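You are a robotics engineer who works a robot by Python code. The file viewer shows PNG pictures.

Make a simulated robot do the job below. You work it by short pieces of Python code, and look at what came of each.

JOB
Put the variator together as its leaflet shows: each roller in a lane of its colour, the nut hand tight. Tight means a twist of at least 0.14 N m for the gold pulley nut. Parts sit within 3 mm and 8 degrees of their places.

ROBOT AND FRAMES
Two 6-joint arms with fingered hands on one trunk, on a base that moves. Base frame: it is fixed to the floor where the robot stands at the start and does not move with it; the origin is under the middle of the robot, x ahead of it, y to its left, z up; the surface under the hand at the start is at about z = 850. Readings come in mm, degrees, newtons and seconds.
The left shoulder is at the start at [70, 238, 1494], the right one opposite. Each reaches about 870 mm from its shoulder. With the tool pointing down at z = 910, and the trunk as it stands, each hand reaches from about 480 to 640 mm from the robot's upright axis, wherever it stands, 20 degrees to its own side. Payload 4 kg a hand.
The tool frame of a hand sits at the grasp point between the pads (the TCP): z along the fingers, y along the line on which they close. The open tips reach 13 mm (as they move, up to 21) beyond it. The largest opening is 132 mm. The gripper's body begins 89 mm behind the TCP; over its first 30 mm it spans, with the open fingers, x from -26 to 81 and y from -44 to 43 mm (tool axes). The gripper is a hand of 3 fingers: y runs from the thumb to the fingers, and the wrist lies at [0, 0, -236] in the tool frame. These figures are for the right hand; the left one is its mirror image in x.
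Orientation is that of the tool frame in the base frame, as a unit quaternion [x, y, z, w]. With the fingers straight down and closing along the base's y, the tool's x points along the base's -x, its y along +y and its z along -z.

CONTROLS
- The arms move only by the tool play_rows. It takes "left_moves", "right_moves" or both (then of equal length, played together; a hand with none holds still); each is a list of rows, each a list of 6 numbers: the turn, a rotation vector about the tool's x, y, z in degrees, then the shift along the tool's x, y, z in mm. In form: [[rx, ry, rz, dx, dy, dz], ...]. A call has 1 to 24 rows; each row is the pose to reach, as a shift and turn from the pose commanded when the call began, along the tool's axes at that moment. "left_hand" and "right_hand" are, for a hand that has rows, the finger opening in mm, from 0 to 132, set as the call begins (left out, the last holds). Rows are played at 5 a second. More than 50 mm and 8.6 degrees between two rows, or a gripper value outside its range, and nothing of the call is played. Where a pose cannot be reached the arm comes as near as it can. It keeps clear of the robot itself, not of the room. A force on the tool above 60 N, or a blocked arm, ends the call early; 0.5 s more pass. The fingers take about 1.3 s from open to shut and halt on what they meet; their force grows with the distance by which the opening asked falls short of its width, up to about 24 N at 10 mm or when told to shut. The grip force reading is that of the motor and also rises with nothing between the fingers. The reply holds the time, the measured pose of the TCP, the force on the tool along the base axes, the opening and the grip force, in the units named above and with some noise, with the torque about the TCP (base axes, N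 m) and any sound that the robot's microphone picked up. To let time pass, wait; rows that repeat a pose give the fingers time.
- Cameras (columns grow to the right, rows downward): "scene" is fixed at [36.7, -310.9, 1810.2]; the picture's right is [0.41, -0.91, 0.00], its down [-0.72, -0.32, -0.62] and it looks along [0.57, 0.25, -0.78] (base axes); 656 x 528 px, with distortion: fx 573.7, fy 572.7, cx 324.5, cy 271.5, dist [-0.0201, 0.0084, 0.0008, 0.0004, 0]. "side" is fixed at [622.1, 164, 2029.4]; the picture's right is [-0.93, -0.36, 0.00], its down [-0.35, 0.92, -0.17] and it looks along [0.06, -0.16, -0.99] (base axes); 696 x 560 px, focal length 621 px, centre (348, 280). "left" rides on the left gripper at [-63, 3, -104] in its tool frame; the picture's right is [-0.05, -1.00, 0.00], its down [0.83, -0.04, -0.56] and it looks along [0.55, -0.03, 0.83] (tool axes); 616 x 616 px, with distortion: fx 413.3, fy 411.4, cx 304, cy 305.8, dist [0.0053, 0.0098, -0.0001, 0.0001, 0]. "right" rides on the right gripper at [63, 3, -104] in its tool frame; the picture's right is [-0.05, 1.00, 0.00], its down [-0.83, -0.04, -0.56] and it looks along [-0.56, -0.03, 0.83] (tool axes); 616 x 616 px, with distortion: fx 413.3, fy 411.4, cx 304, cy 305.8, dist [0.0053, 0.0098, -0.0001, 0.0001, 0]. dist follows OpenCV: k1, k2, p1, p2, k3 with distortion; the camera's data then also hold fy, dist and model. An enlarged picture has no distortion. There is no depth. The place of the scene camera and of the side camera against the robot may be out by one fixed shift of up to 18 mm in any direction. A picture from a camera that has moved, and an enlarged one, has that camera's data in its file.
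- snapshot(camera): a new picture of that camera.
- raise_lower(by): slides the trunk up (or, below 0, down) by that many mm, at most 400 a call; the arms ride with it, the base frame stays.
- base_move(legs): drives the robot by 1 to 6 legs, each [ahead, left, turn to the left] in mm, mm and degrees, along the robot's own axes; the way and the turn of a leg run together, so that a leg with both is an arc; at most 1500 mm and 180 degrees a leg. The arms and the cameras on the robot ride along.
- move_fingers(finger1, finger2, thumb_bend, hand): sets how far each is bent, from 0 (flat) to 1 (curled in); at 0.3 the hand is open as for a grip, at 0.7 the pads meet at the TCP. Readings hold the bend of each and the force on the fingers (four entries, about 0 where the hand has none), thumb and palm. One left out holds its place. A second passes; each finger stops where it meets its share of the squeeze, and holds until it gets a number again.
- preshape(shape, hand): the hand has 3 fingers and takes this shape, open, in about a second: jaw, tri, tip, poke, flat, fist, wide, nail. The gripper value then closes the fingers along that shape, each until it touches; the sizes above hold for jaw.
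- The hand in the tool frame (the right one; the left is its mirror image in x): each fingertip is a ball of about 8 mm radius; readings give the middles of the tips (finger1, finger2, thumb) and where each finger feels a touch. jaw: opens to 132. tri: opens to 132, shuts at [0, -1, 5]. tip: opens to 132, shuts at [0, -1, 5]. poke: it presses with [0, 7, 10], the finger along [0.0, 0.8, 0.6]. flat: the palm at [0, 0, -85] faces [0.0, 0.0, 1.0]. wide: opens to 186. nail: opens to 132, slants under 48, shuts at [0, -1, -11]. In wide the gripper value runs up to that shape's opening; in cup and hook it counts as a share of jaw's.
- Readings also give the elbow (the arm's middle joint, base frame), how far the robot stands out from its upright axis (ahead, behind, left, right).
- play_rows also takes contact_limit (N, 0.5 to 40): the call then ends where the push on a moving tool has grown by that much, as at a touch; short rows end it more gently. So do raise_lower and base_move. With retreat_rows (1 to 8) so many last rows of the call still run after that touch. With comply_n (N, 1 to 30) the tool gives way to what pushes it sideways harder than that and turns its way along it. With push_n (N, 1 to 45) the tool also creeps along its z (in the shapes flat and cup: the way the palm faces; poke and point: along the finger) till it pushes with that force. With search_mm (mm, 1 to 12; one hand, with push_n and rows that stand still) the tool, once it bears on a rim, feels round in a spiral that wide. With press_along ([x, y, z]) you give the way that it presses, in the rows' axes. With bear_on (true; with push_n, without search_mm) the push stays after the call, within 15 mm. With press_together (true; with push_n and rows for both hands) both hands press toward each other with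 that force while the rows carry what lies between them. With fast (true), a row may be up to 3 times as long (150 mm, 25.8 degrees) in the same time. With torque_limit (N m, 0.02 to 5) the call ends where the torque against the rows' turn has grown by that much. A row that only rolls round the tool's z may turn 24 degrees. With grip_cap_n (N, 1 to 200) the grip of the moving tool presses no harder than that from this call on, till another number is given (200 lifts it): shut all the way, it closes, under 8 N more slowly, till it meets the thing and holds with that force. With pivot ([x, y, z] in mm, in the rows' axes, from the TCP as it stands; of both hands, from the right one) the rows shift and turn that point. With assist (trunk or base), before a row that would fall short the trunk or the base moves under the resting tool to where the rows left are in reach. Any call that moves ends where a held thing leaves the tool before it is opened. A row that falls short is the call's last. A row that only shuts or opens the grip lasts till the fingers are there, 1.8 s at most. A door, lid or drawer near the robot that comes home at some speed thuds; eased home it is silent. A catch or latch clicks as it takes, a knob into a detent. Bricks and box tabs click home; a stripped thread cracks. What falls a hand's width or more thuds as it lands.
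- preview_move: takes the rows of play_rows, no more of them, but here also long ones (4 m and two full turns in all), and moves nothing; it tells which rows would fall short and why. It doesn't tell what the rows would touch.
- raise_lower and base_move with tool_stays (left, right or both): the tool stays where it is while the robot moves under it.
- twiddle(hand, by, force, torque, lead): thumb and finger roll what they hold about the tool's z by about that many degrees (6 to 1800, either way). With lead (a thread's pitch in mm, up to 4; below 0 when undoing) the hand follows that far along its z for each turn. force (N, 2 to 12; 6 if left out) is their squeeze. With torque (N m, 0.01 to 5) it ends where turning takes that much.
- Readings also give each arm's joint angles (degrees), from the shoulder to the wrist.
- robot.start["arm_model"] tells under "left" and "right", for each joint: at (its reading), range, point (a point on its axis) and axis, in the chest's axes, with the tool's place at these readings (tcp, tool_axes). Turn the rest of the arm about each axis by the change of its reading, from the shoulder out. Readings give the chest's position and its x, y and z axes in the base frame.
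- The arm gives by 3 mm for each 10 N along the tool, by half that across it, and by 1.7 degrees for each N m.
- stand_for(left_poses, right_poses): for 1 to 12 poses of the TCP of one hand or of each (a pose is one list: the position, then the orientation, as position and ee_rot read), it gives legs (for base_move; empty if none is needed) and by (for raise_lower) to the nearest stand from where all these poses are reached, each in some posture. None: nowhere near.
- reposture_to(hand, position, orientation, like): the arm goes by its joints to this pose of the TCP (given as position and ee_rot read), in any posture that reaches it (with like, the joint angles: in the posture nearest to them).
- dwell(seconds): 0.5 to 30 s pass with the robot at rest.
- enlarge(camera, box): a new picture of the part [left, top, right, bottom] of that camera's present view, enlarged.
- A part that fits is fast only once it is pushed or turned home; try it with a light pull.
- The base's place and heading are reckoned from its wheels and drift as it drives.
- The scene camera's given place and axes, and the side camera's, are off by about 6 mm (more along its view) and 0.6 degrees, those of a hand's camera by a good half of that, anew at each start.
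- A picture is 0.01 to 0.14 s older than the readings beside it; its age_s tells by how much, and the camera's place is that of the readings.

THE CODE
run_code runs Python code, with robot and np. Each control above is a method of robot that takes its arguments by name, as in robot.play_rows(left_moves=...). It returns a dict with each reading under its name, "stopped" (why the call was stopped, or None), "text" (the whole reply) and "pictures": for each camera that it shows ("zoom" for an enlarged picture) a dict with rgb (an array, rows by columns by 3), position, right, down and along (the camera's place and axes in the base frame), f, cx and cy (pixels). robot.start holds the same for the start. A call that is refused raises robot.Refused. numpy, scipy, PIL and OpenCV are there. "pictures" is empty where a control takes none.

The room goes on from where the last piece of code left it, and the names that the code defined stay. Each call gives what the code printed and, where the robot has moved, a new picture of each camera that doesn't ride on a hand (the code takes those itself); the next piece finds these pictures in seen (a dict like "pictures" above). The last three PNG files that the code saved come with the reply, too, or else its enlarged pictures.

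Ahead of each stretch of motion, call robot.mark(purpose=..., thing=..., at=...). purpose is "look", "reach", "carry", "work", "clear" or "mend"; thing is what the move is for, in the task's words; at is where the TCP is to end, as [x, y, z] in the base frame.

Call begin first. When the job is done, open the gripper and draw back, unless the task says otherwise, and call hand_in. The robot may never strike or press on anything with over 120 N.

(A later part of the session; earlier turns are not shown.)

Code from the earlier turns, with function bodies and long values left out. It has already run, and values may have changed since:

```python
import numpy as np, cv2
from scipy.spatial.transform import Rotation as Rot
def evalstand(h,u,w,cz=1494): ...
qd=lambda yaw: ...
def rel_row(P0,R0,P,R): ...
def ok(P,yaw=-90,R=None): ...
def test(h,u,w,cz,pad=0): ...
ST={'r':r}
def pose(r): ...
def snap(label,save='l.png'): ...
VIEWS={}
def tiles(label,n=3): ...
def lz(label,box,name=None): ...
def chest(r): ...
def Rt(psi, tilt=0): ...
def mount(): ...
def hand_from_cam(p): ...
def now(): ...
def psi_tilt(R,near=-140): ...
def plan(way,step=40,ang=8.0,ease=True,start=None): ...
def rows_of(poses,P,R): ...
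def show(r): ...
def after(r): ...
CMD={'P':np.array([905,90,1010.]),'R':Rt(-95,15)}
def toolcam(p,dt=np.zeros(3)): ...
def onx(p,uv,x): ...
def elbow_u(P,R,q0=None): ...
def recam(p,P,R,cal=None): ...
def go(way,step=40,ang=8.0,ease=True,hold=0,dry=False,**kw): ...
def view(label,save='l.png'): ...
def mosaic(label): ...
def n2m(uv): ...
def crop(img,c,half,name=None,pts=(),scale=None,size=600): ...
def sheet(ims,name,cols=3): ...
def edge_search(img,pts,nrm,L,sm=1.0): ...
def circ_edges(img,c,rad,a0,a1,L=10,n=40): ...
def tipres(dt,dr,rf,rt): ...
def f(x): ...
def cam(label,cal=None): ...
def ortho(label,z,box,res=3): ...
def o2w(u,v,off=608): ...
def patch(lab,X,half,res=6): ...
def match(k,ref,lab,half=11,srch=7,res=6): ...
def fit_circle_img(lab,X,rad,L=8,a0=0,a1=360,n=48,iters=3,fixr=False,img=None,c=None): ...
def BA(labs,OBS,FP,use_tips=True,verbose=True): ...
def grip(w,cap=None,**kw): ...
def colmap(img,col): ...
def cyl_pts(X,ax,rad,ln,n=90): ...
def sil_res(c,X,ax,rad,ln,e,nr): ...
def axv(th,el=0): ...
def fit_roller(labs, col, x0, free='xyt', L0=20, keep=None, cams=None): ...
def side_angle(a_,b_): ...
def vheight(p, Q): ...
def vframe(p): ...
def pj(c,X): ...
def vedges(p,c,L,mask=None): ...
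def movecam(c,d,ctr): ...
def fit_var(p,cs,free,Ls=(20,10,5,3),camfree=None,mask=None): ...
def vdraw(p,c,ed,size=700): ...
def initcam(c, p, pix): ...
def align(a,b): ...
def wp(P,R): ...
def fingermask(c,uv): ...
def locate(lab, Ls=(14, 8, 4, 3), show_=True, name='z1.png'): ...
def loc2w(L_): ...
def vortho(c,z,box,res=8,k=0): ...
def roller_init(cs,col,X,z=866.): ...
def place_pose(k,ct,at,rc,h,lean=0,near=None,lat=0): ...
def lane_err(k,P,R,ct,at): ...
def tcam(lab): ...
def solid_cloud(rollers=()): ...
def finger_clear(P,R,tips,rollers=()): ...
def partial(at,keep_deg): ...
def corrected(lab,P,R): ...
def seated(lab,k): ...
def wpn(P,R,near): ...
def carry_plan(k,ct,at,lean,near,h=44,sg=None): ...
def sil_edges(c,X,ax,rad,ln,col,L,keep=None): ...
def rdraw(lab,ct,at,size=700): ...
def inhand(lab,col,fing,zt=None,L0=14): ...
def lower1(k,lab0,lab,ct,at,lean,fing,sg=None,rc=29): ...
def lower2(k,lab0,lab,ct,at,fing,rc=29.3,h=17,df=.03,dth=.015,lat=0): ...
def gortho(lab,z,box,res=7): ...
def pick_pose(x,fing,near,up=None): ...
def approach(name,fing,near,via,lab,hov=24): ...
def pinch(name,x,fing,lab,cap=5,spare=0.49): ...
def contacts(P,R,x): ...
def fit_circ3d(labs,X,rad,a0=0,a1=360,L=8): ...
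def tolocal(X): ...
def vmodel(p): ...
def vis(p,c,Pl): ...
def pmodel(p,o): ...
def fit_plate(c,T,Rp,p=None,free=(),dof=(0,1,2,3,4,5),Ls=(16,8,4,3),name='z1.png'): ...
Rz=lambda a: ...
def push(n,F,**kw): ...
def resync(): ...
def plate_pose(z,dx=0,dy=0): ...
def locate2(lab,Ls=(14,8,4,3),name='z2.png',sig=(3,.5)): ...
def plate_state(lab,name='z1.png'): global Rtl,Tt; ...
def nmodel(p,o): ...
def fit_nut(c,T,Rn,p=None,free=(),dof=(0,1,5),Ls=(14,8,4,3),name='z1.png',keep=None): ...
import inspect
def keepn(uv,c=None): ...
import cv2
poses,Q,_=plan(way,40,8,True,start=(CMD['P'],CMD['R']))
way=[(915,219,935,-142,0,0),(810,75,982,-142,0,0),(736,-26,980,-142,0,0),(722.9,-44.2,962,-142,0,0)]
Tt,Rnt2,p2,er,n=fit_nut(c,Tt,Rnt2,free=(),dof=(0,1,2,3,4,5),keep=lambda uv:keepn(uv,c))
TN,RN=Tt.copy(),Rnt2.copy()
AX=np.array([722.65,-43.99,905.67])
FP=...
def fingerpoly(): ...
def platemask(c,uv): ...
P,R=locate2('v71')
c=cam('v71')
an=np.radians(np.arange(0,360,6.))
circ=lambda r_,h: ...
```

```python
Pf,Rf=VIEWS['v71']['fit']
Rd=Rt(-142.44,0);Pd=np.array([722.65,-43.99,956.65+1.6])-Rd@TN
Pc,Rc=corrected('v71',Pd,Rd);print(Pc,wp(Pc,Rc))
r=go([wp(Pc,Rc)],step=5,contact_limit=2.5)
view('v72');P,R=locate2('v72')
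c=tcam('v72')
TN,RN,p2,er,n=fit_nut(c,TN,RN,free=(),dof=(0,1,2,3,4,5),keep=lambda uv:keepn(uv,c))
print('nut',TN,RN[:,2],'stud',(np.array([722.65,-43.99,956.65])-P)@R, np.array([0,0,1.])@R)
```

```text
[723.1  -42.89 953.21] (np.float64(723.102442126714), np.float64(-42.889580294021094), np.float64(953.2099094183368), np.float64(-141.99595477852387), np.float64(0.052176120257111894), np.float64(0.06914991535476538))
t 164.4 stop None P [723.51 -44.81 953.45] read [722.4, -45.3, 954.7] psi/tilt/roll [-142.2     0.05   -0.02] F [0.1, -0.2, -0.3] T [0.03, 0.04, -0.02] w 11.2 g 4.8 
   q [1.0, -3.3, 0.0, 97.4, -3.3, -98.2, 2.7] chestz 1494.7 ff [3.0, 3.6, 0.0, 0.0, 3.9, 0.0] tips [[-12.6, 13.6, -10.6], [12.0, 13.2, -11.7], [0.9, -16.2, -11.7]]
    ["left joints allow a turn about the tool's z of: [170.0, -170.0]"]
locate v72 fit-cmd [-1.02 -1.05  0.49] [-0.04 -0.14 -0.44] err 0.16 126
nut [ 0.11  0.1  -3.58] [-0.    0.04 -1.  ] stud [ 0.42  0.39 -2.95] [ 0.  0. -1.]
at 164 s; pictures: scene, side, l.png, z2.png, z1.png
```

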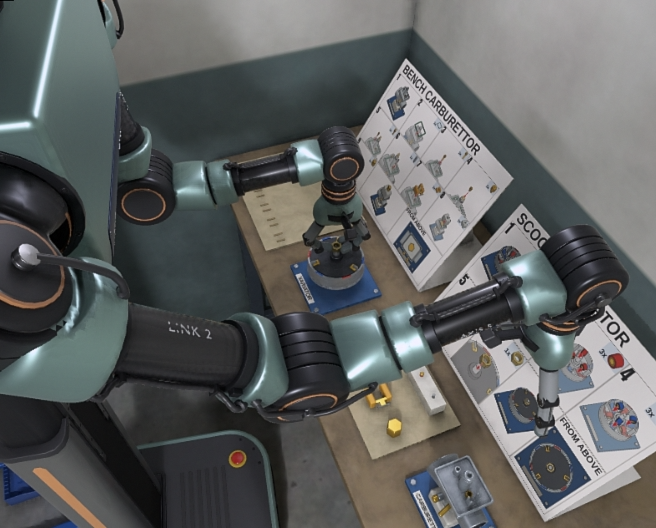

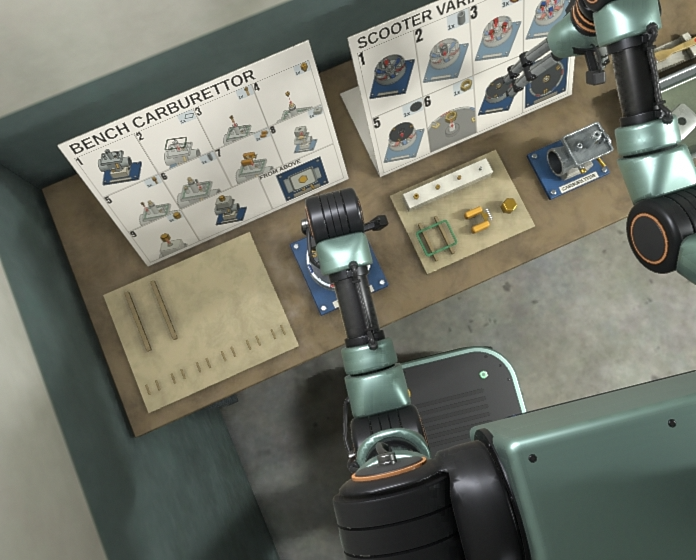

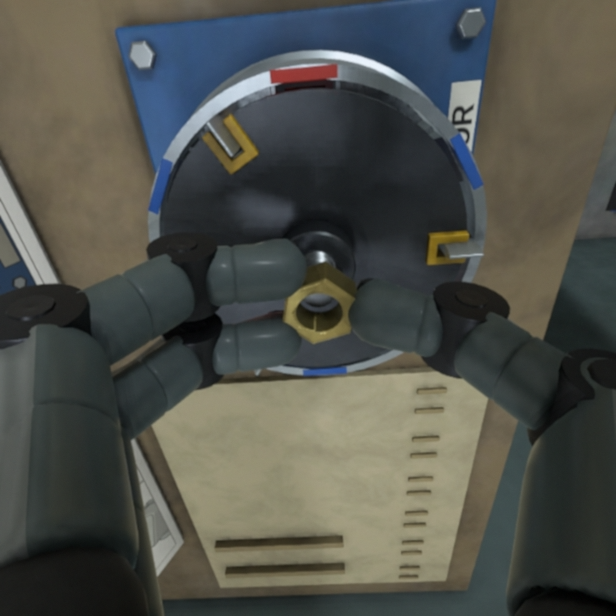

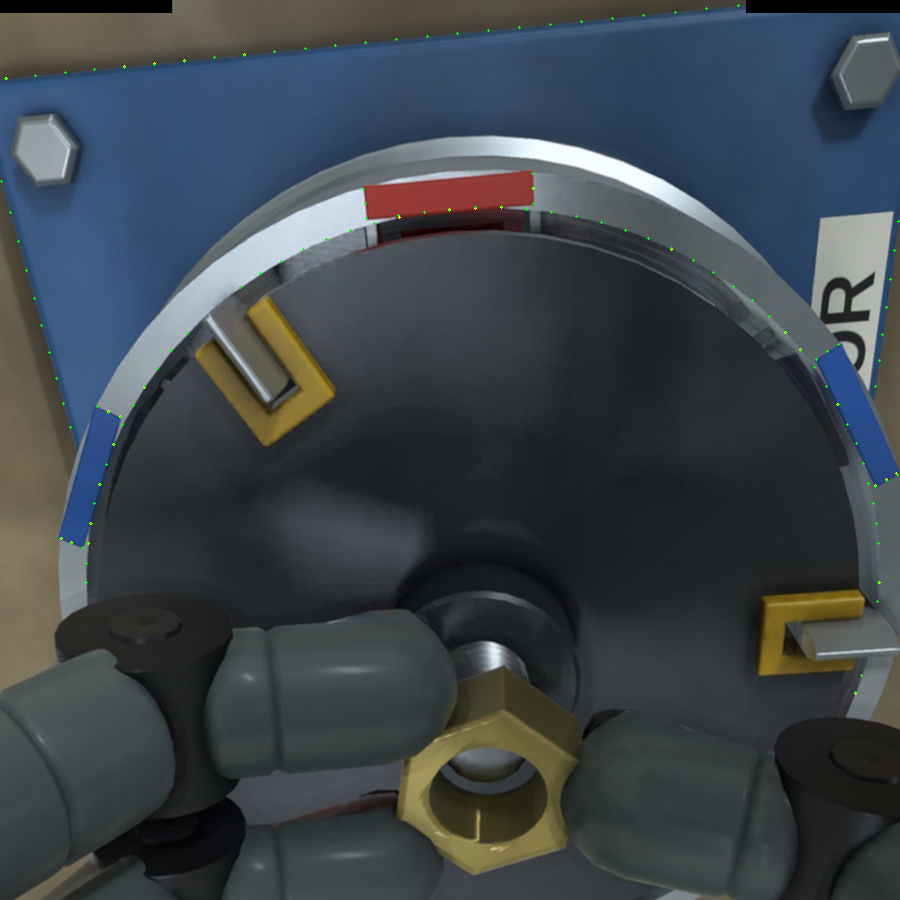

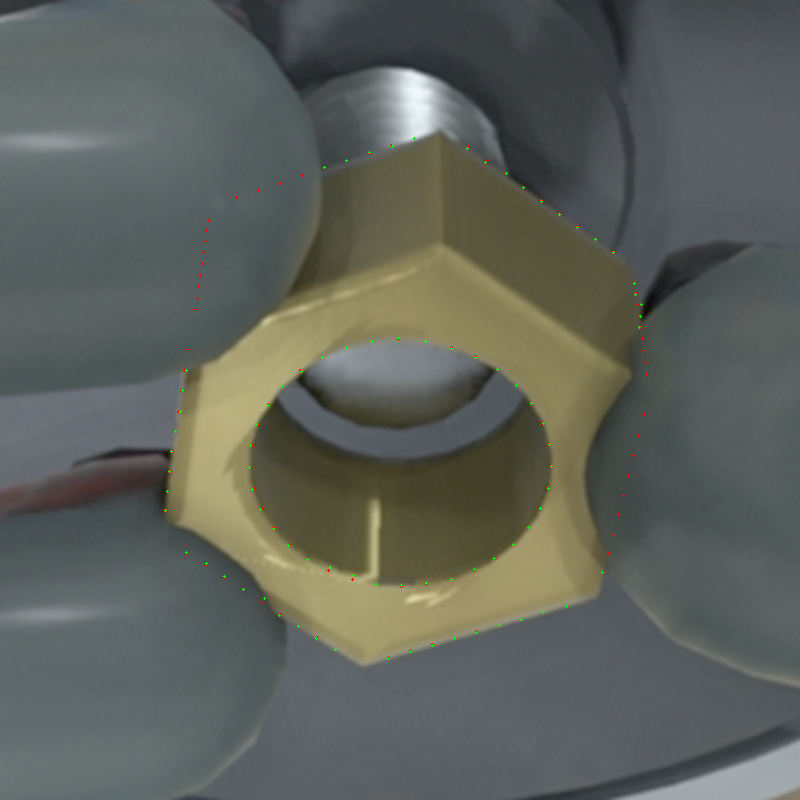

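```python
r=robot.play_rows(left_moves=[[0,0,0,.25,.25,0]]*7,push_n=3);after(r)
CMD['P']=CMD['P']+CMD['R']@[.25,.25,0];resync()
def check(lab,dof=(0,1,2,3,4,5)):
    global TN,RN
    view(lab);P,R=locate2(lab,name=None)
    c=tcam(lab)
    TN,RN,p2,er,n=fit_nut(c,TN,RN,free=(),dof=dof,keep=lambda uv:keepn(uv,c))
    Wn=P+R@TN-AX
    print('nut in tool',TN,RN[:,2],'err',round(er,2),n,'| nut rel axis',Wn,'axis',R@RN[:,2],'yaw',np.degrees(np.arctan2(*(R@RN)[1::-1,0]))%60)
    print('stud in tool',(np.array([722.65,-43.99,956.65])-P)@R)
    return P,R
P,R=check('v73')
```

```text
t 166.3 stop None P [723.13 -45.73 943.82] read [723.5, -45.1, 945.1] psi/tilt/roll [-142.17    0.17   -0.04] F [-0.4, 0.3, -1.2] T [0.0, 0.04, -0.01] w 11.2 g 2.8 
   q [1.0, -3.2, 0.0, 95.9, -3.2, -96.7, 2.9] chestz 1494.7 ff [2.2, 3.8, 0.1, 0.1, 4.0, 0.0] tips [[-12.6, 13.6, -10.6], [12.0, 13.2, -11.7], [0.9, -16.2, -11.7]]
    ["left joints allow a turn about the tool's z of: [170.0, -170.0]"]
resync 8.75017751747698
locate v73 fit-cmd [-1.08 -1.39  0.72] [-0.06 -0.13 -0.43] err 0.16 119
nut in tool [-0.07  0.18 -3.9 ] [-0.    0.07 -1.  ] err 0.28 84 | nut rel axis [-0.24 -0.51 43.41] axis [ 0.04 -0.06  1.  ] yaw 2.845948364526608
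stud in tool [  0.43  -0.07 -11.47]
at 166 s; pictures: scene, side, l.png, z1.png
```

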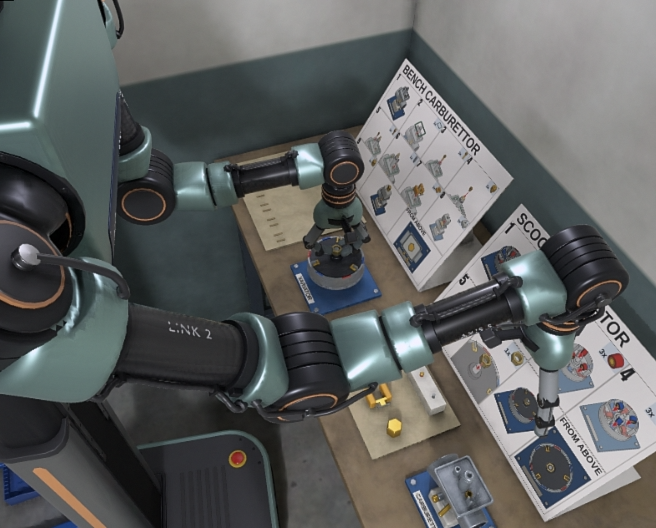

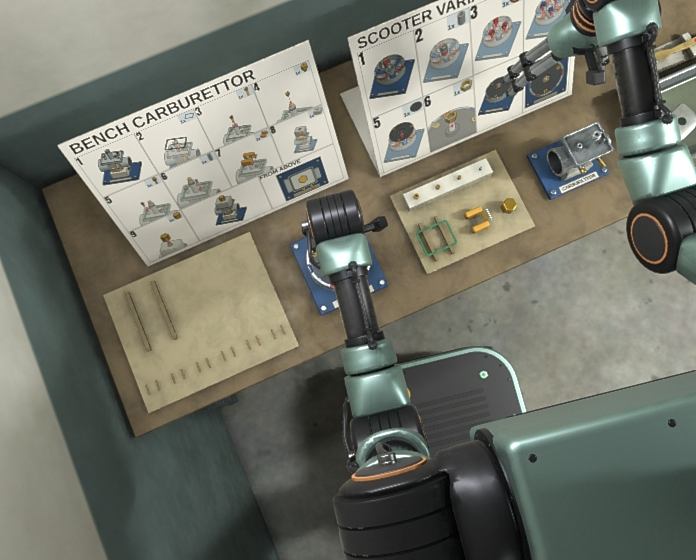

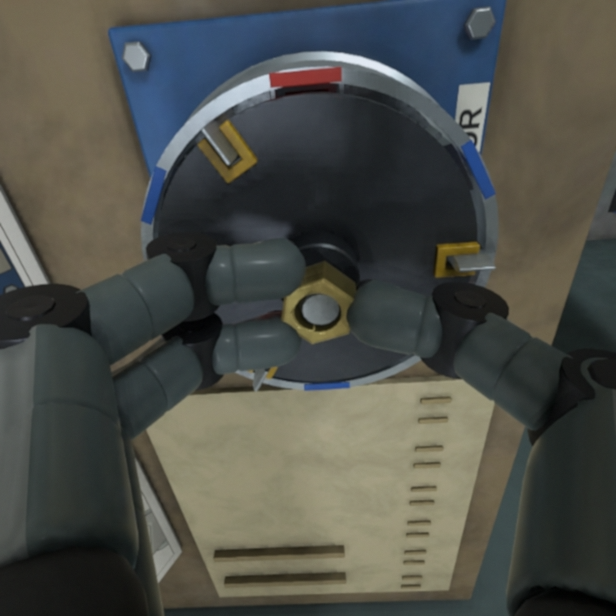

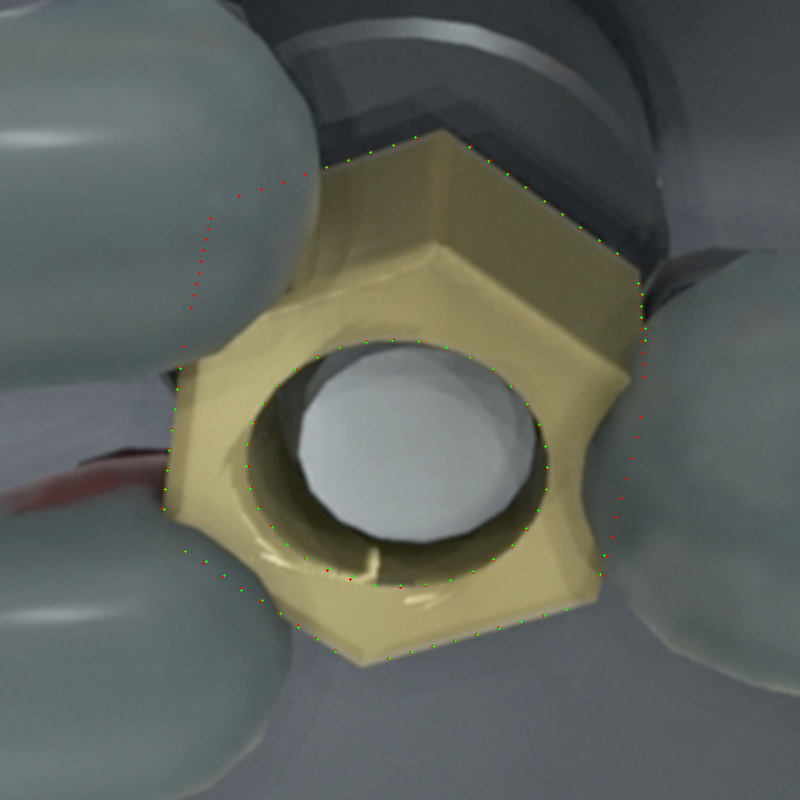

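```python
r=push(5,3);resync()
P,R=check('v74')
```

```text
t 167.7 stop None P [722.09 -44.29 942.56] read [723.4, -46.1, 942.2] psi/tilt/roll [-142.06    0.12   -0.11] F [0.6, 1.0, 3.1] T [0.0, -0.05, 0.0] w 11.9 g 5.1 
   q [0.9, -3.2, 0.0, 95.5, -3.3, -96.1, 2.9] chestz 1494.7 ff [2.9, 5.5, 0.1, 0.1, 4.9, 0.0] tips [[-12.6, 13.6, -10.6], [12.0, 13.2, -11.4], [0.9, -16.2, -11.7]]
    ["left joints allow a turn about the tool's z of: [170.0, -170.0]"]
resync 2.076970621589256
locate v74 fit-cmd [-0.84 -1.22  0.03] [-0.16 -0.28 -0.41] err 0.18 118
nut in tool [-0.26 -0.07 -4.62] [-0.02  0.01 -1.  ] err 0.26 85 | nut rel axis [-0.32 -0.25 41.36] axis [-0.01 -0.02  1.  ] yaw 3.2326743286340363
stud in tool [  0.16  -0.04 -14.24]
at 168 s; pictures: scene, side, l.png, z1.png
```

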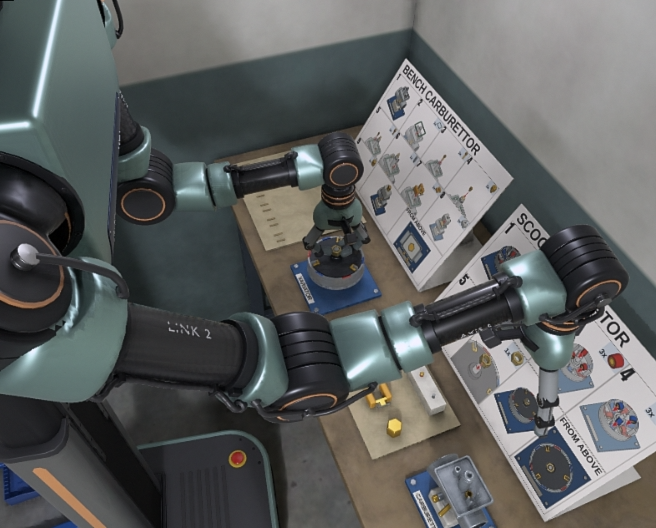

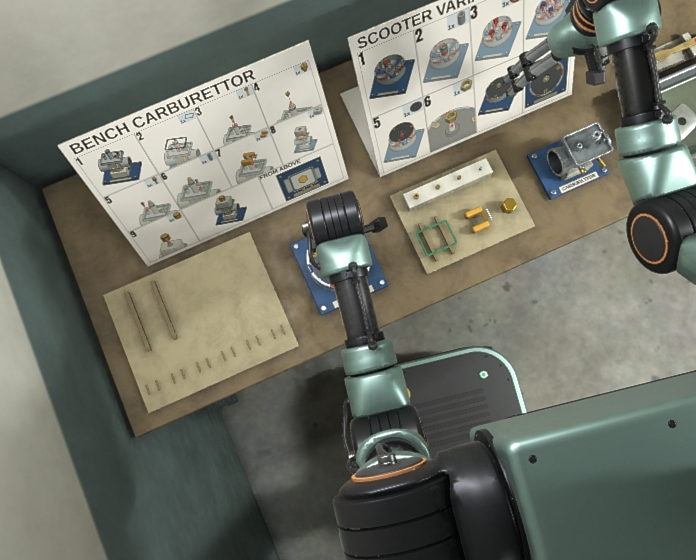

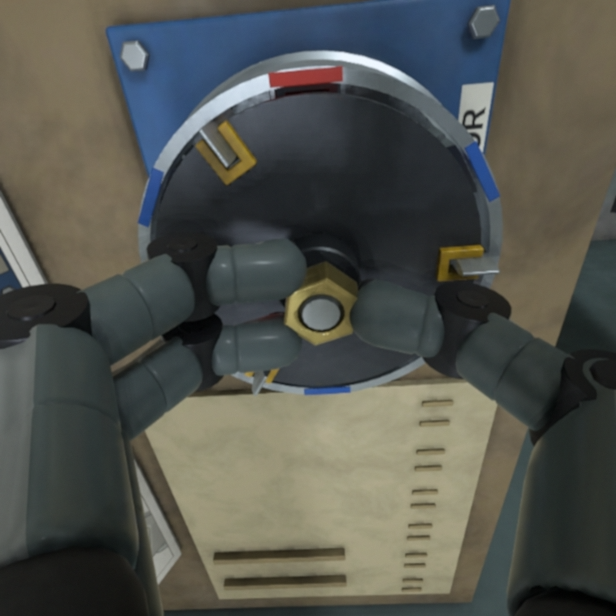

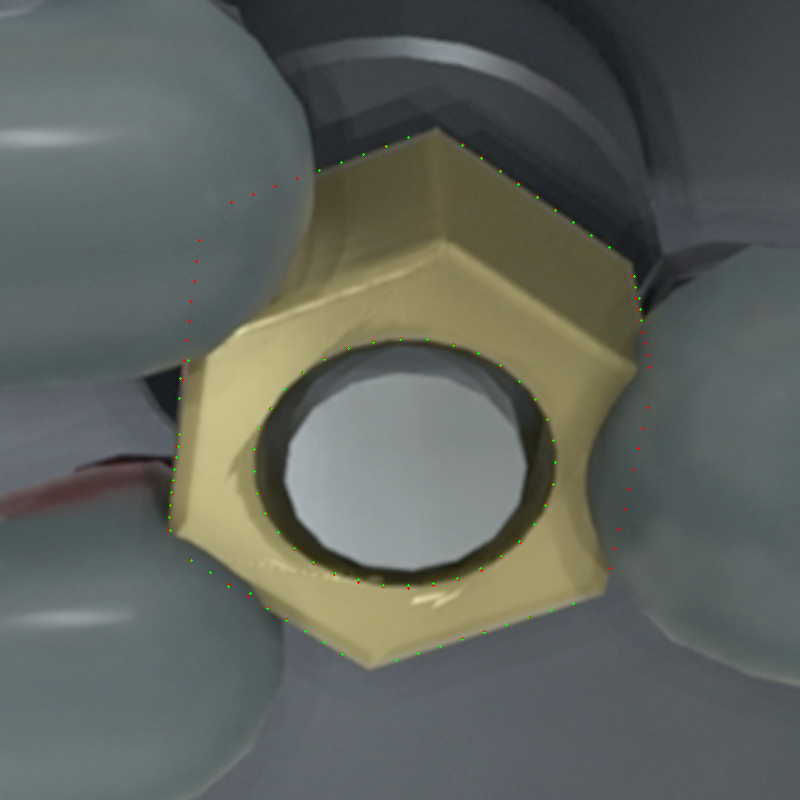

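```python
robot.mark(purpose='work',thing='gold pulley nut',at=[722.7,-44.0,938.0])
r=robot.twiddle(hand='left',by=360,force=6,torque=0.18,lead=1.75)
print(r['text'].split('time_s')[0]);print([l for l in r['text'].split('\n') if not l.startswith(('right','left_','chest'))]);after(r)
print({k:v for k,v in r.items() if not k.startswith(('left','right','chest')) and k not in('text','pictures')})
view('v75')
```

```text
['time_s: 194.9', 'trunk travel left (down, up): [-940.0, 0.0]', 'robot x, y, heading: [300.3, 176.8, -55.3]', 'stands out: [634.0, 253.0, 296.0, 299.0]', 'fingers rolled: 360.0', 'strokes: 4']
t 194.9 stop None P [723.68 -44.35 941.11] read [724.4, -43.3, 941.3] psi/tilt/roll [-141.93   -0.22   -0.56] F [0.6, 0.5, -0.2] T [0.0, -0.03, 0.0] w 19.2 g 0.1 
   q [0.5, -3.3, 0.0, 95.7, -3.5, -95.4, 3.1] chestz 1494.7 ff [0.0, 0.1, 0.0, 0.0, 0.0, 0.0] tips [[-12.5, 18.0, -11.5], [12.6, 18.1, -11.5], [-0.5, -18.9, -11.9]]
    ['fingers rolled: 360.0', 'strokes: 4']
{'stopped': None, 'time_s': 194.9, 'trunk travel left (down, up)': [-940.0, 0.0], 'robot x, y, heading': [300.3, 176.8, -55.3], 'stands out': [634.0, 253.0, 296.0, 299.0], 'fingers rolled': 360.0, 'strokes': 4}
at 195 s; pictures: scene, side, l.png
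```

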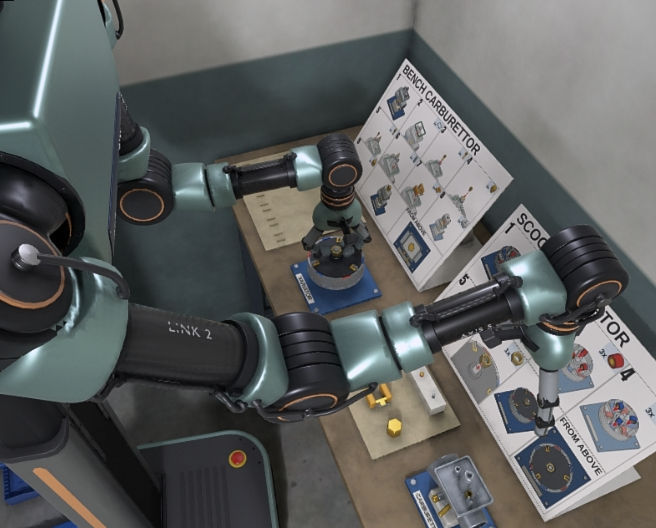

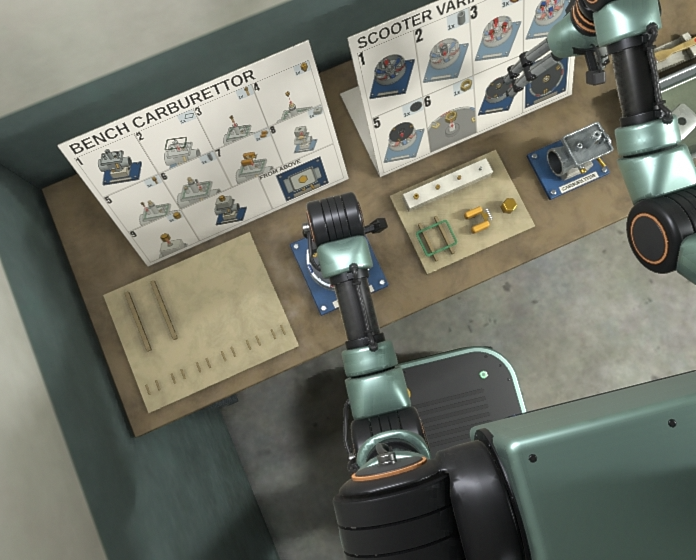

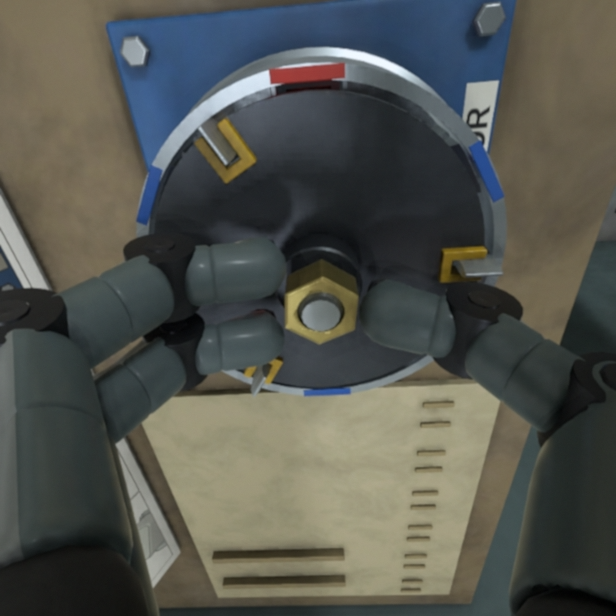

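```python
CMD['P']=CMD['P']+1.75*CMD['R'][:,2];print(CMD['P'],pose(ST['r'])[0],now()[0])
def check2(lab,yaws=range(0,60,10),h0=39.6):
    global TN,RN
    VIEWS[lab]['cmd']=(CMD['P'].copy(),CMD['R'].copy());VIEWS[lab].pop('fit',None)
    P,R=locate2(lab,name=None);c=cam(lab);ct=tcam(lab);best=None
    for y in yaws:
        res=fit_nut(c,AX+[0,0,h0],Rz(y),free=(),dof=(0,1,2,5),keep=lambda uv:keepn(uv,ct),name=None)
        if best is None or res[3]<best[3]: best=res
    T,Rn_,p_,er,n=fit_nut(c,best[0],best[1],free=(),dof=(0,1,2,3,4,5),Ls=(4,3),keep=lambda uv:keepn(uv,ct))
    TN,RN=(T-P)@R,R.T@Rn_
    print('4dof',best[0]-AX,best[3]);print('nut in tool',TN,'err',round(er,2),n,'| nut rel axis',T-AX,'axis',Rn_[:,2],'yaw',np.degrees(np.arctan2(*Rn_[1::-1,0]))%60)
    print('stud in tool',(np.array([722.65,-43.99,956.65])-P)@R,'up in tool',np.array([0,0,1.])@R)
    return P,R
P,R=check2('v75')
```

```text
[723.43 -42.93 940.63] [724.4 -43.3 941.3] [723.68 -44.35 941.11]
locate v75 fit-cmd [-0.21 -0.71  0.11] [-0.38 -0.75 -0.17] err 0.2 116
4dof [-0.41 -0.42 40.26] 0.36230794707002073
nut in tool [-1.09  0.05 -5.14] err 0.26 108 | nut rel axis [-0.31 -0.32 40.21] axis [-0.01 -0.01  1.  ] yaw 9.615378528273723
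stud in tool [ -0.59   0.12 -15.91] up in tool [ 0.01  0.01 -1.  ]
at 195 s; pictures: z1.png
```

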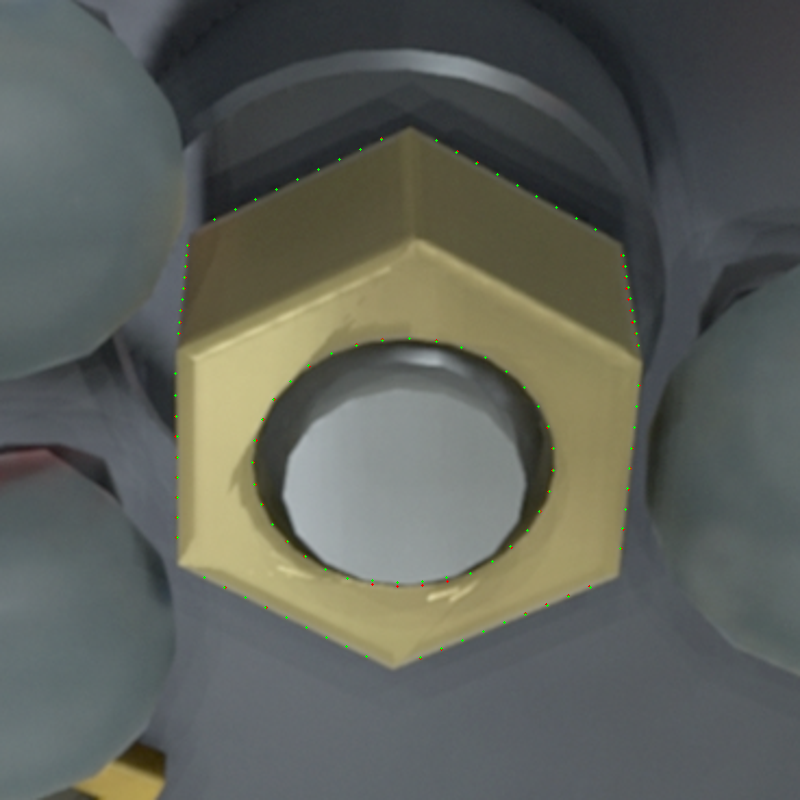

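```python
r=robot.play_rows(left_moves=[[0,0,0,-.5,0,-.4]],grip_cap_n=200);after(r)
CMD['P']=CMD['P']+CMD['R']@[-.5,0,-.4]
r=robot.twiddle(hand='left',by=720,force=8,torque=0.2,lead=1.3)
print([l for l in r['text'].split('\n') if not l.startswith(('right','left_','chest'))]);after(r)
CMD['P']=CMD['P']+1.3*r['fingers rolled']/360*CMD['R'][:,2];print(CMD['P'],pose(ST['r'])[0],now()[0])
view('v76');P,R=check2('v76',h0=37.3)
```

```text
t 195.2 stop None P [723.58 -44.35 941.11] read [724.4, -43.3, 941.3] psi/tilt/roll [-141.93   -0.22   -0.56] F [-0.2, -0.3, 0.9] T [0.03, -0.01, 0.01] w 19.2 g 0.1 
   q [0.5, -3.3, 0.0, 95.6, -3.5, -95.4, 3.1] chestz 1494.7 ff [0.0, 0.0, 0.0, 0.0, 0.0, 0.0] tips [[-12.5, 18.0, -11.5], [11.1, 18.4, -9.9], [-0.5, -18.9, -11.9]]
    ["left joints allow a turn about the tool's z of: [170.0, -170.0]"]
['time_s: 244.3', 'trunk travel left (down, up): [-940.0, 0.0]', 'robot x, y, heading: [300.3, 176.8, -55.3]', 'stands out: [634.0, 253.0, 296.0, 299.0]', 'fingers rolled: 720.0', 'strokes: 6']
t 244.3 stop None P [724.54 -43.56 936.86] read [725.0, -44.0, 936.6] psi/tilt/roll [-142.5    -0.35   -0.62] F [-0.4, 0.5, -0.4] T [-0.01, 0.0, -0.02] w 18.3 g 0.0 
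   q [0.4, -3.3, 0.0, 95.2, -3.7, -94.9, 2.5] chestz 1494.7 ff [0.0, 0.0, 0.1, 0.1, 0.0, 0.1] tips [[-11.8, 17.7, -11.3], [11.8, 17.6, -11.5], [-0.4, -17.6, -12.2]]
    ['fingers rolled: 720.0', 'strokes: 6']
[723.04 -43.23 938.43] [725.  -44.  936.6] [724.54 -43.56 936.86]
locate v76 fit-cmd [-0.02  0.25 -0.68] [-0.26 -0.83 -0.79] err 0.16 112
4dof [-0.44 -0.42 37.84] 0.4361825262908519
nut in tool [-1.3   0.67 -5.67] err 0.35 89 | nut rel axis [-0.34 -0.29 37.75] axis [-0.02 -0.02  1.  ] yaw 11.817430046451683
stud in tool [ -0.75   0.8  -18.9 ] up in tool [ 0.01  0.01 -1.  ]
at 244 s; pictures: scene, side, l.png, z1.png
```

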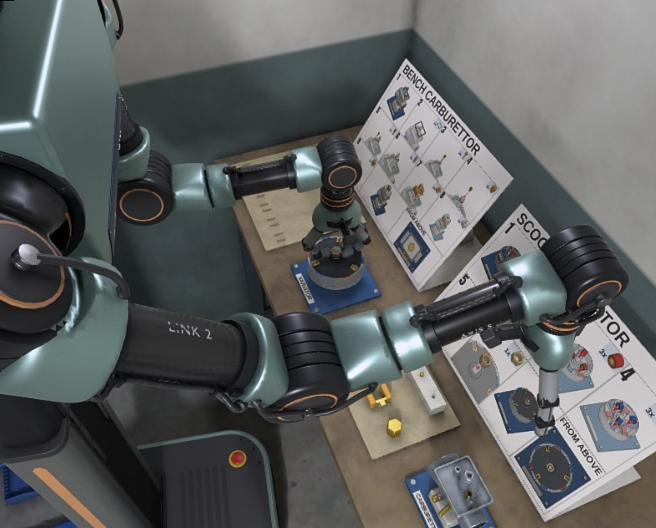

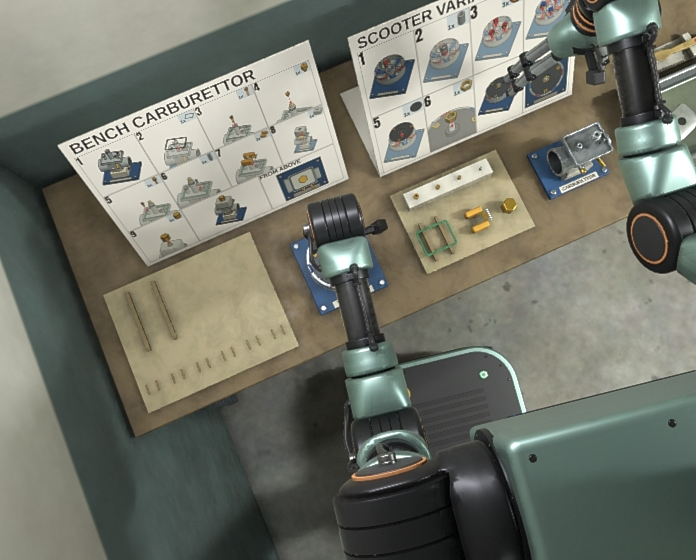

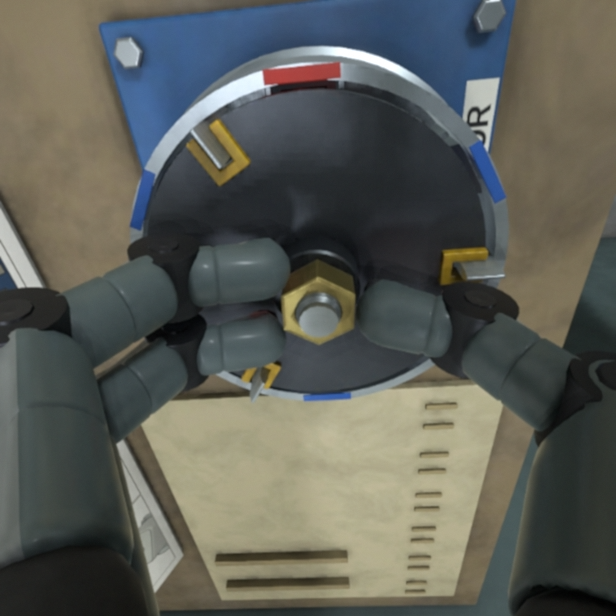

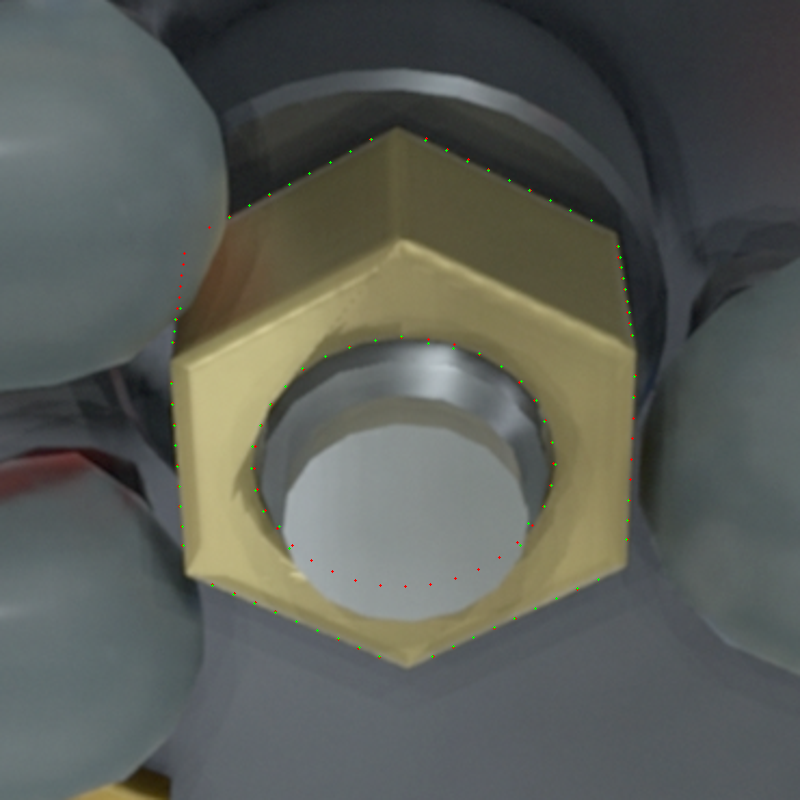

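```python
d=np.array([-1.0,.7,-1.8])
r=robot.play_rows(left_moves=[[0,0,0,*d]]);after(r)
CMD['P']=CMD['P']+CMD['R']@d
view('v77');P,R=check2('v77',h0=37.8,yaws=[12])
```

```text
t 244.9 stop None P [722.78 -45.7  940.41] read [722.8, -45.3, 939.9] psi/tilt/roll [-142.45   -0.3    -0.57] F [0.3, 0.9, 0.2] T [0.01, -0.03, 0.01] w 18.8 g 0.1 
   q [0.6, -3.5, 0.0, 95.3, -3.9, -95.2, 2.5] chestz 1493.6 ff [0.0, 0.0, 0.0, 0.0, 0.0, 0.0] tips [[-11.2, 17.4, -11.3], [11.8, 17.6, -11.5], [-0.4, -17.6, -12.2]]
    ["left joints allow a turn about the tool's z of: [170.0, -170.0]"]
locate v77 fit-cmd [-0.36  0.01 -0.89] [-0.23 -0.81 -0.8 ] err 0.18 117
4dof [-0.5  -0.47 37.94] 0.3896605275352392
nut in tool [ 0.03 -0.03 -4.16] err 0.33 88 | nut rel axis [-0.38 -0.35 37.83] axis [-0.02 -0.02  1.  ] yaw 11.950197030981847
stud in tool [  0.64   0.06 -17.3 ] up in tool [ 0.01  0.01 -1.  ]
at 245 s; pictures: scene, side, l.png, z1.png
```

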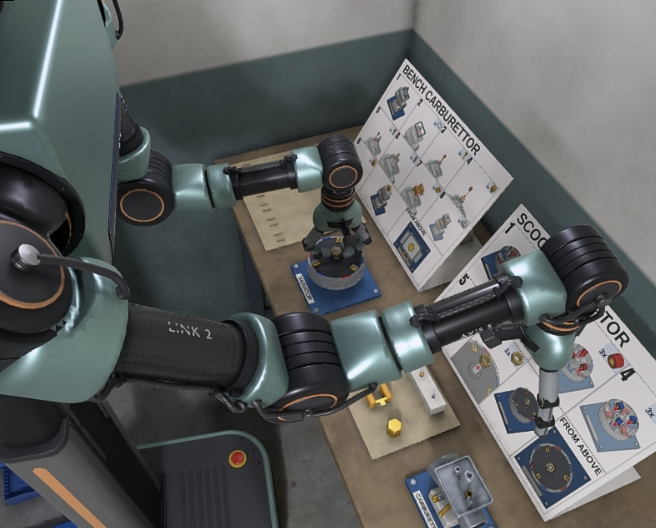

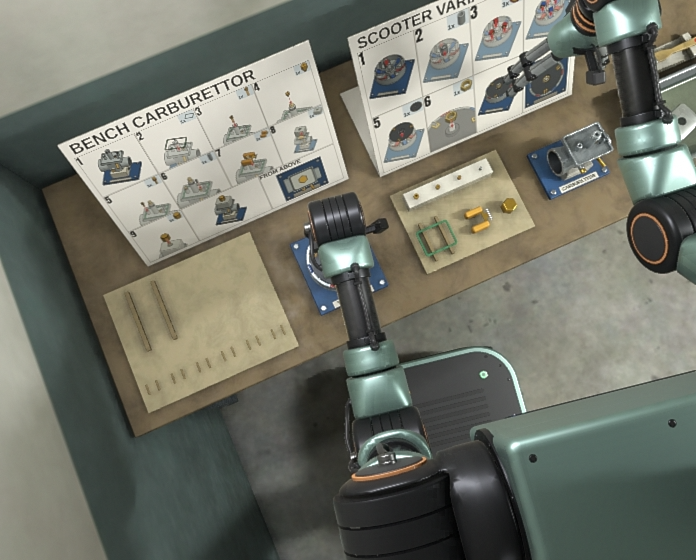

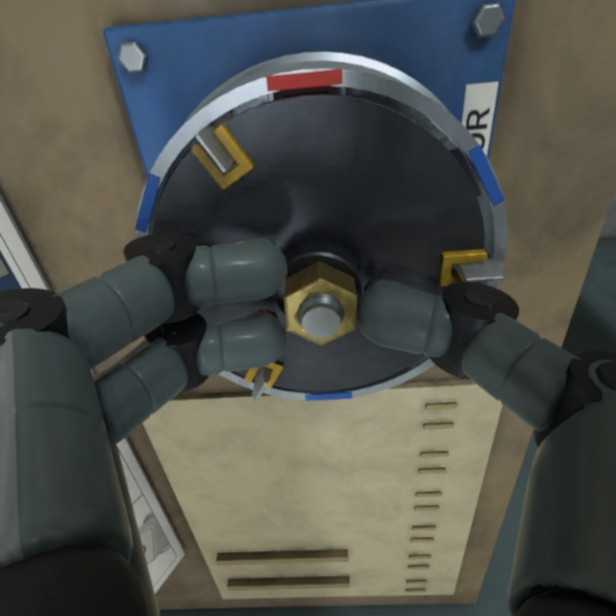

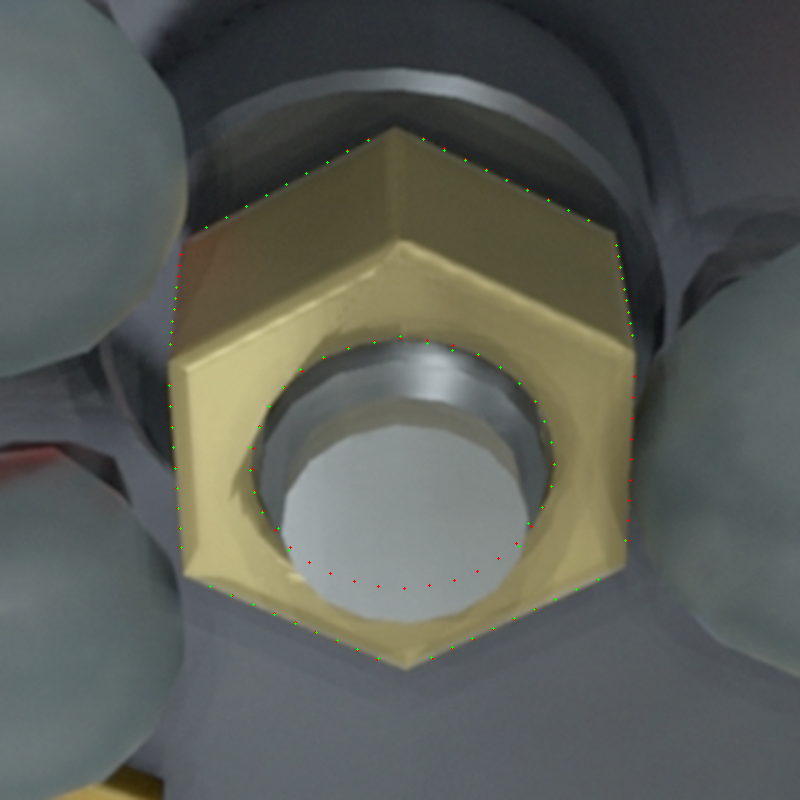

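```python
robot.mark(purpose='work',thing='gold pulley nut',at=[722.7,-44.0,938.0])
r=robot.twiddle(hand='left',by=840,force=10,torque=0.22,lead=1.0)
print([l for l in r['text'].split('\n') if not l.startswith(('right','left_','chest'))]);after(r)
CMD['P']=CMD['P']+1.0*r['fingers rolled']/360*CMD['R'][:,2]
ps=psi_tilt(pose(r)[1],-142)[0];ST['psi']=ps
if abs(ps+142)>2: CMD['R']=Rt(ps,0)
print(CMD['P'],pose(ST['r'])[0],now()[0],ps)
view('v78');P,R=check2('v78',h0=36.2)
```

```text
['time_s: 296.5', 'trunk travel left (down, up): [-940.0, 0.0]', 'robot x, y, heading: [300.3, 176.8, -55.3]', 'stands out: [634.0, 253.0, 296.0, 299.0]', 'fingers rolled: 491.0', 'strokes: 7', 'stopped: the twist at the wrist rose to the torque asked for']
t 296.5 stop the twist at the wrist rose to the torque asked for P [724.62 -45.82 946.74] read [725.0, -48.3, 945.1] psi/tilt/roll [-279.17   -0.91    0.43] F [1.0, 0.4, -0.5] T [0.04, 0.01, 0.01] w 18.3 g 0.0 
   q [0.7, -3.0, 0.0, 96.4, -2.7, -95.9, -134.2] chestz 1493.6 ff [0.0, 0.0, 0.0, 0.0, 0.0, 0.0] tips [[-12.4, 17.9, -10.0], [11.8, 17.6, -11.5], [0.4, -19.4, -11.9]]
    ['fingers rolled: 491.0', 'strokes: 7', 'stopped: the twist at the wrist rose to the torque asked for']
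[722.68 -44.4  938.87] [725.  -48.3 945.1] [724.62 -45.82 946.74] -279.24143890082615
locate v78 fit-cmd [-0.16 -0.05  1.78] [-1.42 -0.61 -0.36] err 0.26 78
4dof [ 0.25  2.09 37.34] 0.6489501913393076
nut in tool [-3.    0.07 -3.16] err 0.67 55 | nut rel axis [ 0.26  2.59 38.07] axis [ 0.   -0.01  1.  ] yaw 6.952269214871548
stud in tool [ -0.11  -0.29 -16.01] up in tool [ 0.02 -0.01 -1.  ]
at 297 s; pictures: scene, side, l.png, z1.png
```

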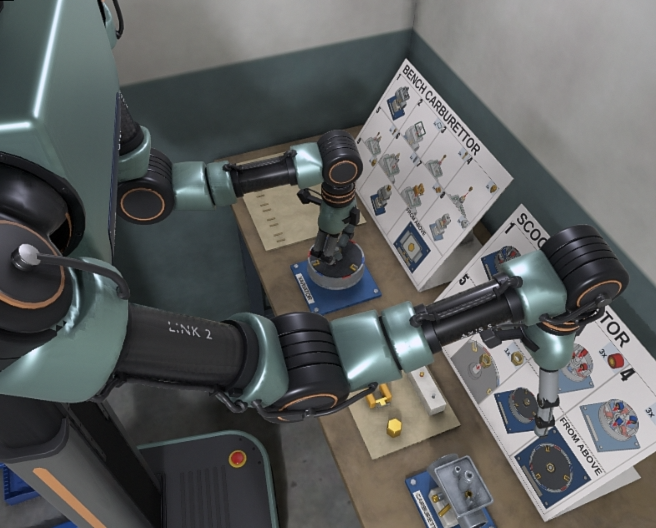

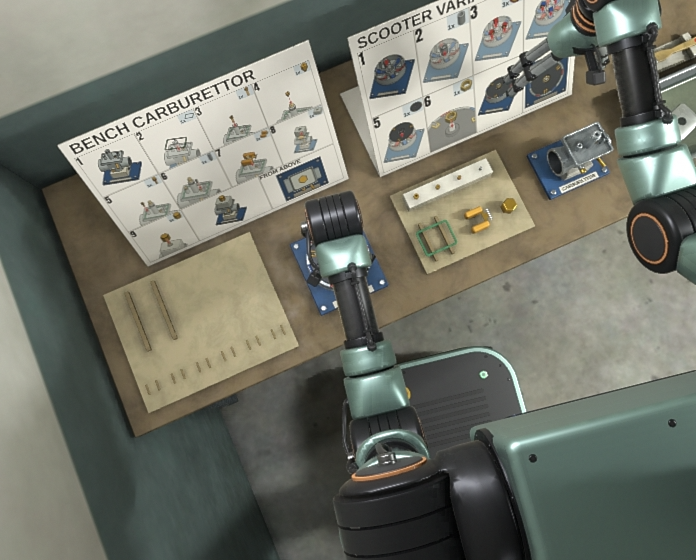

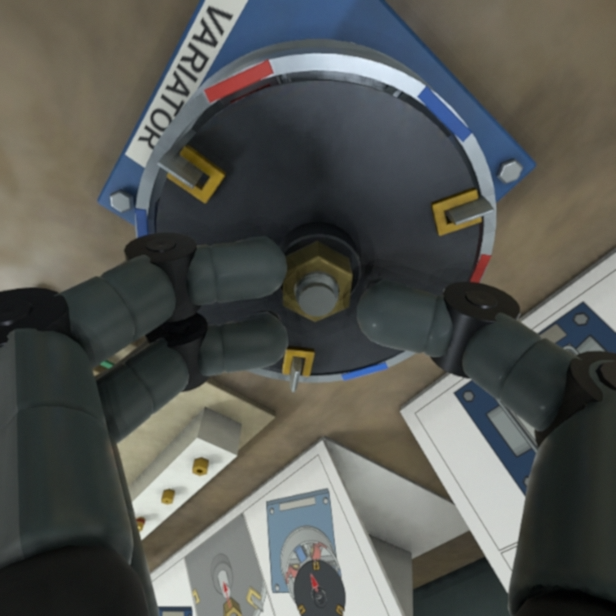

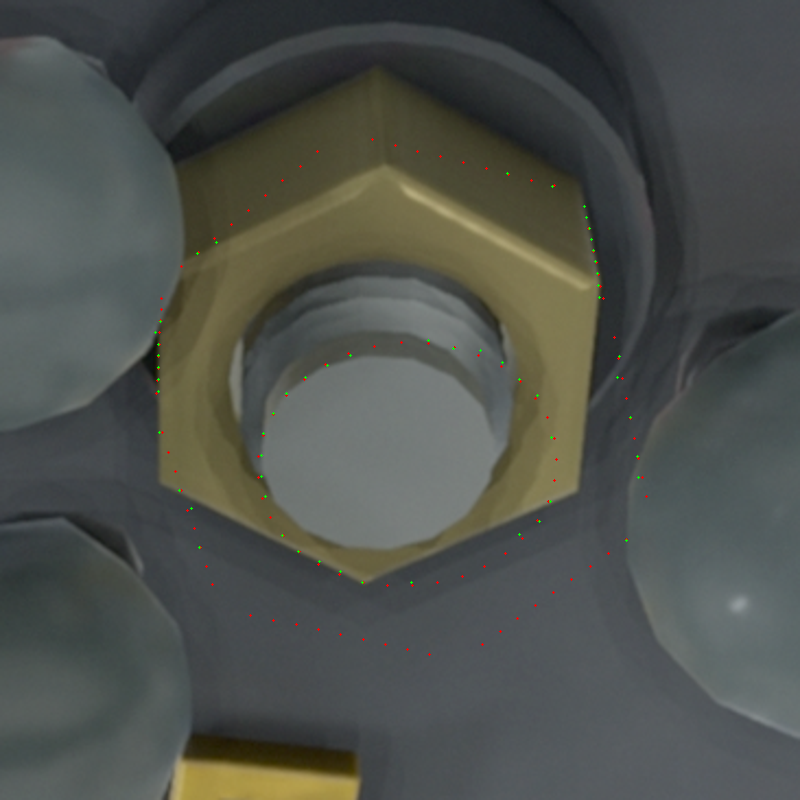

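```python
print(ST['r']['text'])
Pr,Rr=pose(ST['r']);P2,R2=now()
CMD['P']=(Pr+P2)/2+np.array([-1,1.5,0]);CMD['R']=Rr.copy()
P,R=locate2('v78') if False else (None,None)
P,R=check2('v78',h0=36.2)
locate2('v78');print(P,psi_tilt(R,-279))
```

```text
time_s: 296.5
left_position: [725.0, -48.3, 945.1]
left_ee_rot: [-0.648, 0.762, -0.008, -0.004]
left_ft_force: [1.0, 0.4, -0.5]
left_mean force: [0.14, -0.16, 0.86]
left_torque: [0.04, 0.01, 0.01]
left_width: 18.3
left_gripper_force: 0.0
left_shape: nail
left_bend: [0.7, 0.71, 0.54]
left_finger forces: [0.0, 0.0, 0.0, 0.0, 0.0, 0.0]
left_fingertips: [[-12.4, 17.9, -10.0], [11.8, 17.6, -11.5], [0.4, -19.4, -11.9]]
left_joint angles: [0.7, -3.0, 0.0, 96.4, -2.7, -95.9, -134.2]
left_elbow: [539.5, 216.7, 1173.2]
right_position: [493.2, -411.0, 1101.6]
right_ee_rot: [0.464, 0.886, 0.0, -0.001]
right_ft_force: [-0.5, -0.4, 0.5]
right_mean force: [-0.12, -0.08, -0.06]
right_torque: [0.0, -0.04, 0.02]
right_width: 131.9
right_gripper_force: 0.0
right_shape: jaw
right_bend: [0.3, 0.3, 0.3]
right_finger forces: [0.0, 0.0, 0.1, 0.0, 0.0, 0.1]
right_fingertips: [[11.9, 73.6, 4.5], [-11.8, 74.3, 5.5], [-0.6, -75.1, 4.3]]
right_joint angles: [37.2, -7.9, 0.0, 72.8, -6.8, -110.1, -87.6]
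right_elbow: [304.9, -166.0, 1260.2]
trunk travel left (down, up): [-940.0, 0.0]
robot x, y, heading: [300.3, 176.8, -55.3]
stands out: [634.0, 253.0, 296.0, 299.0]
chest position: [303.7, 175.7, 1493.6]
chest axes: [[0.5689, -0.8224, -0.0025], [0.8224, 0.5689, -0.0001], [0.0016, -0.002, 1.0]]
fingers rolled: 491.0
strokes: 7
stopped: the twist at the wrist rose to the torque asked for
locate v78 fit-cmd [-0.38 -0.6  -0.23] [-0.02  0.07 -0.31] err 0.16 122
4dof [ 0.05  0.38 36.2 ] 0.34097322401377117
nut in tool [-2.24  1.19  3.85] err 0.28 86 | nut rel axis [-0.01  0.18 36.13] axis [0.01 0.03 1.  ] yaw 51.215342112764766
stud in tool [ -1.82   1.07 -11.  ] up in tool [ 0.02 -0.01 -1.  ]
locate v78 fit-cmd [-0.38 -0.6  -0.23] [-0.02  0.07 -0.31] err 0.16 122
[723.43 -46.16 945.69] (np.float64(-279.5502944374283), np.float64(-0.977956789600072), np.float64(0.3314162555595306))
at 297 s; pictures: z1.png, z2.png
```

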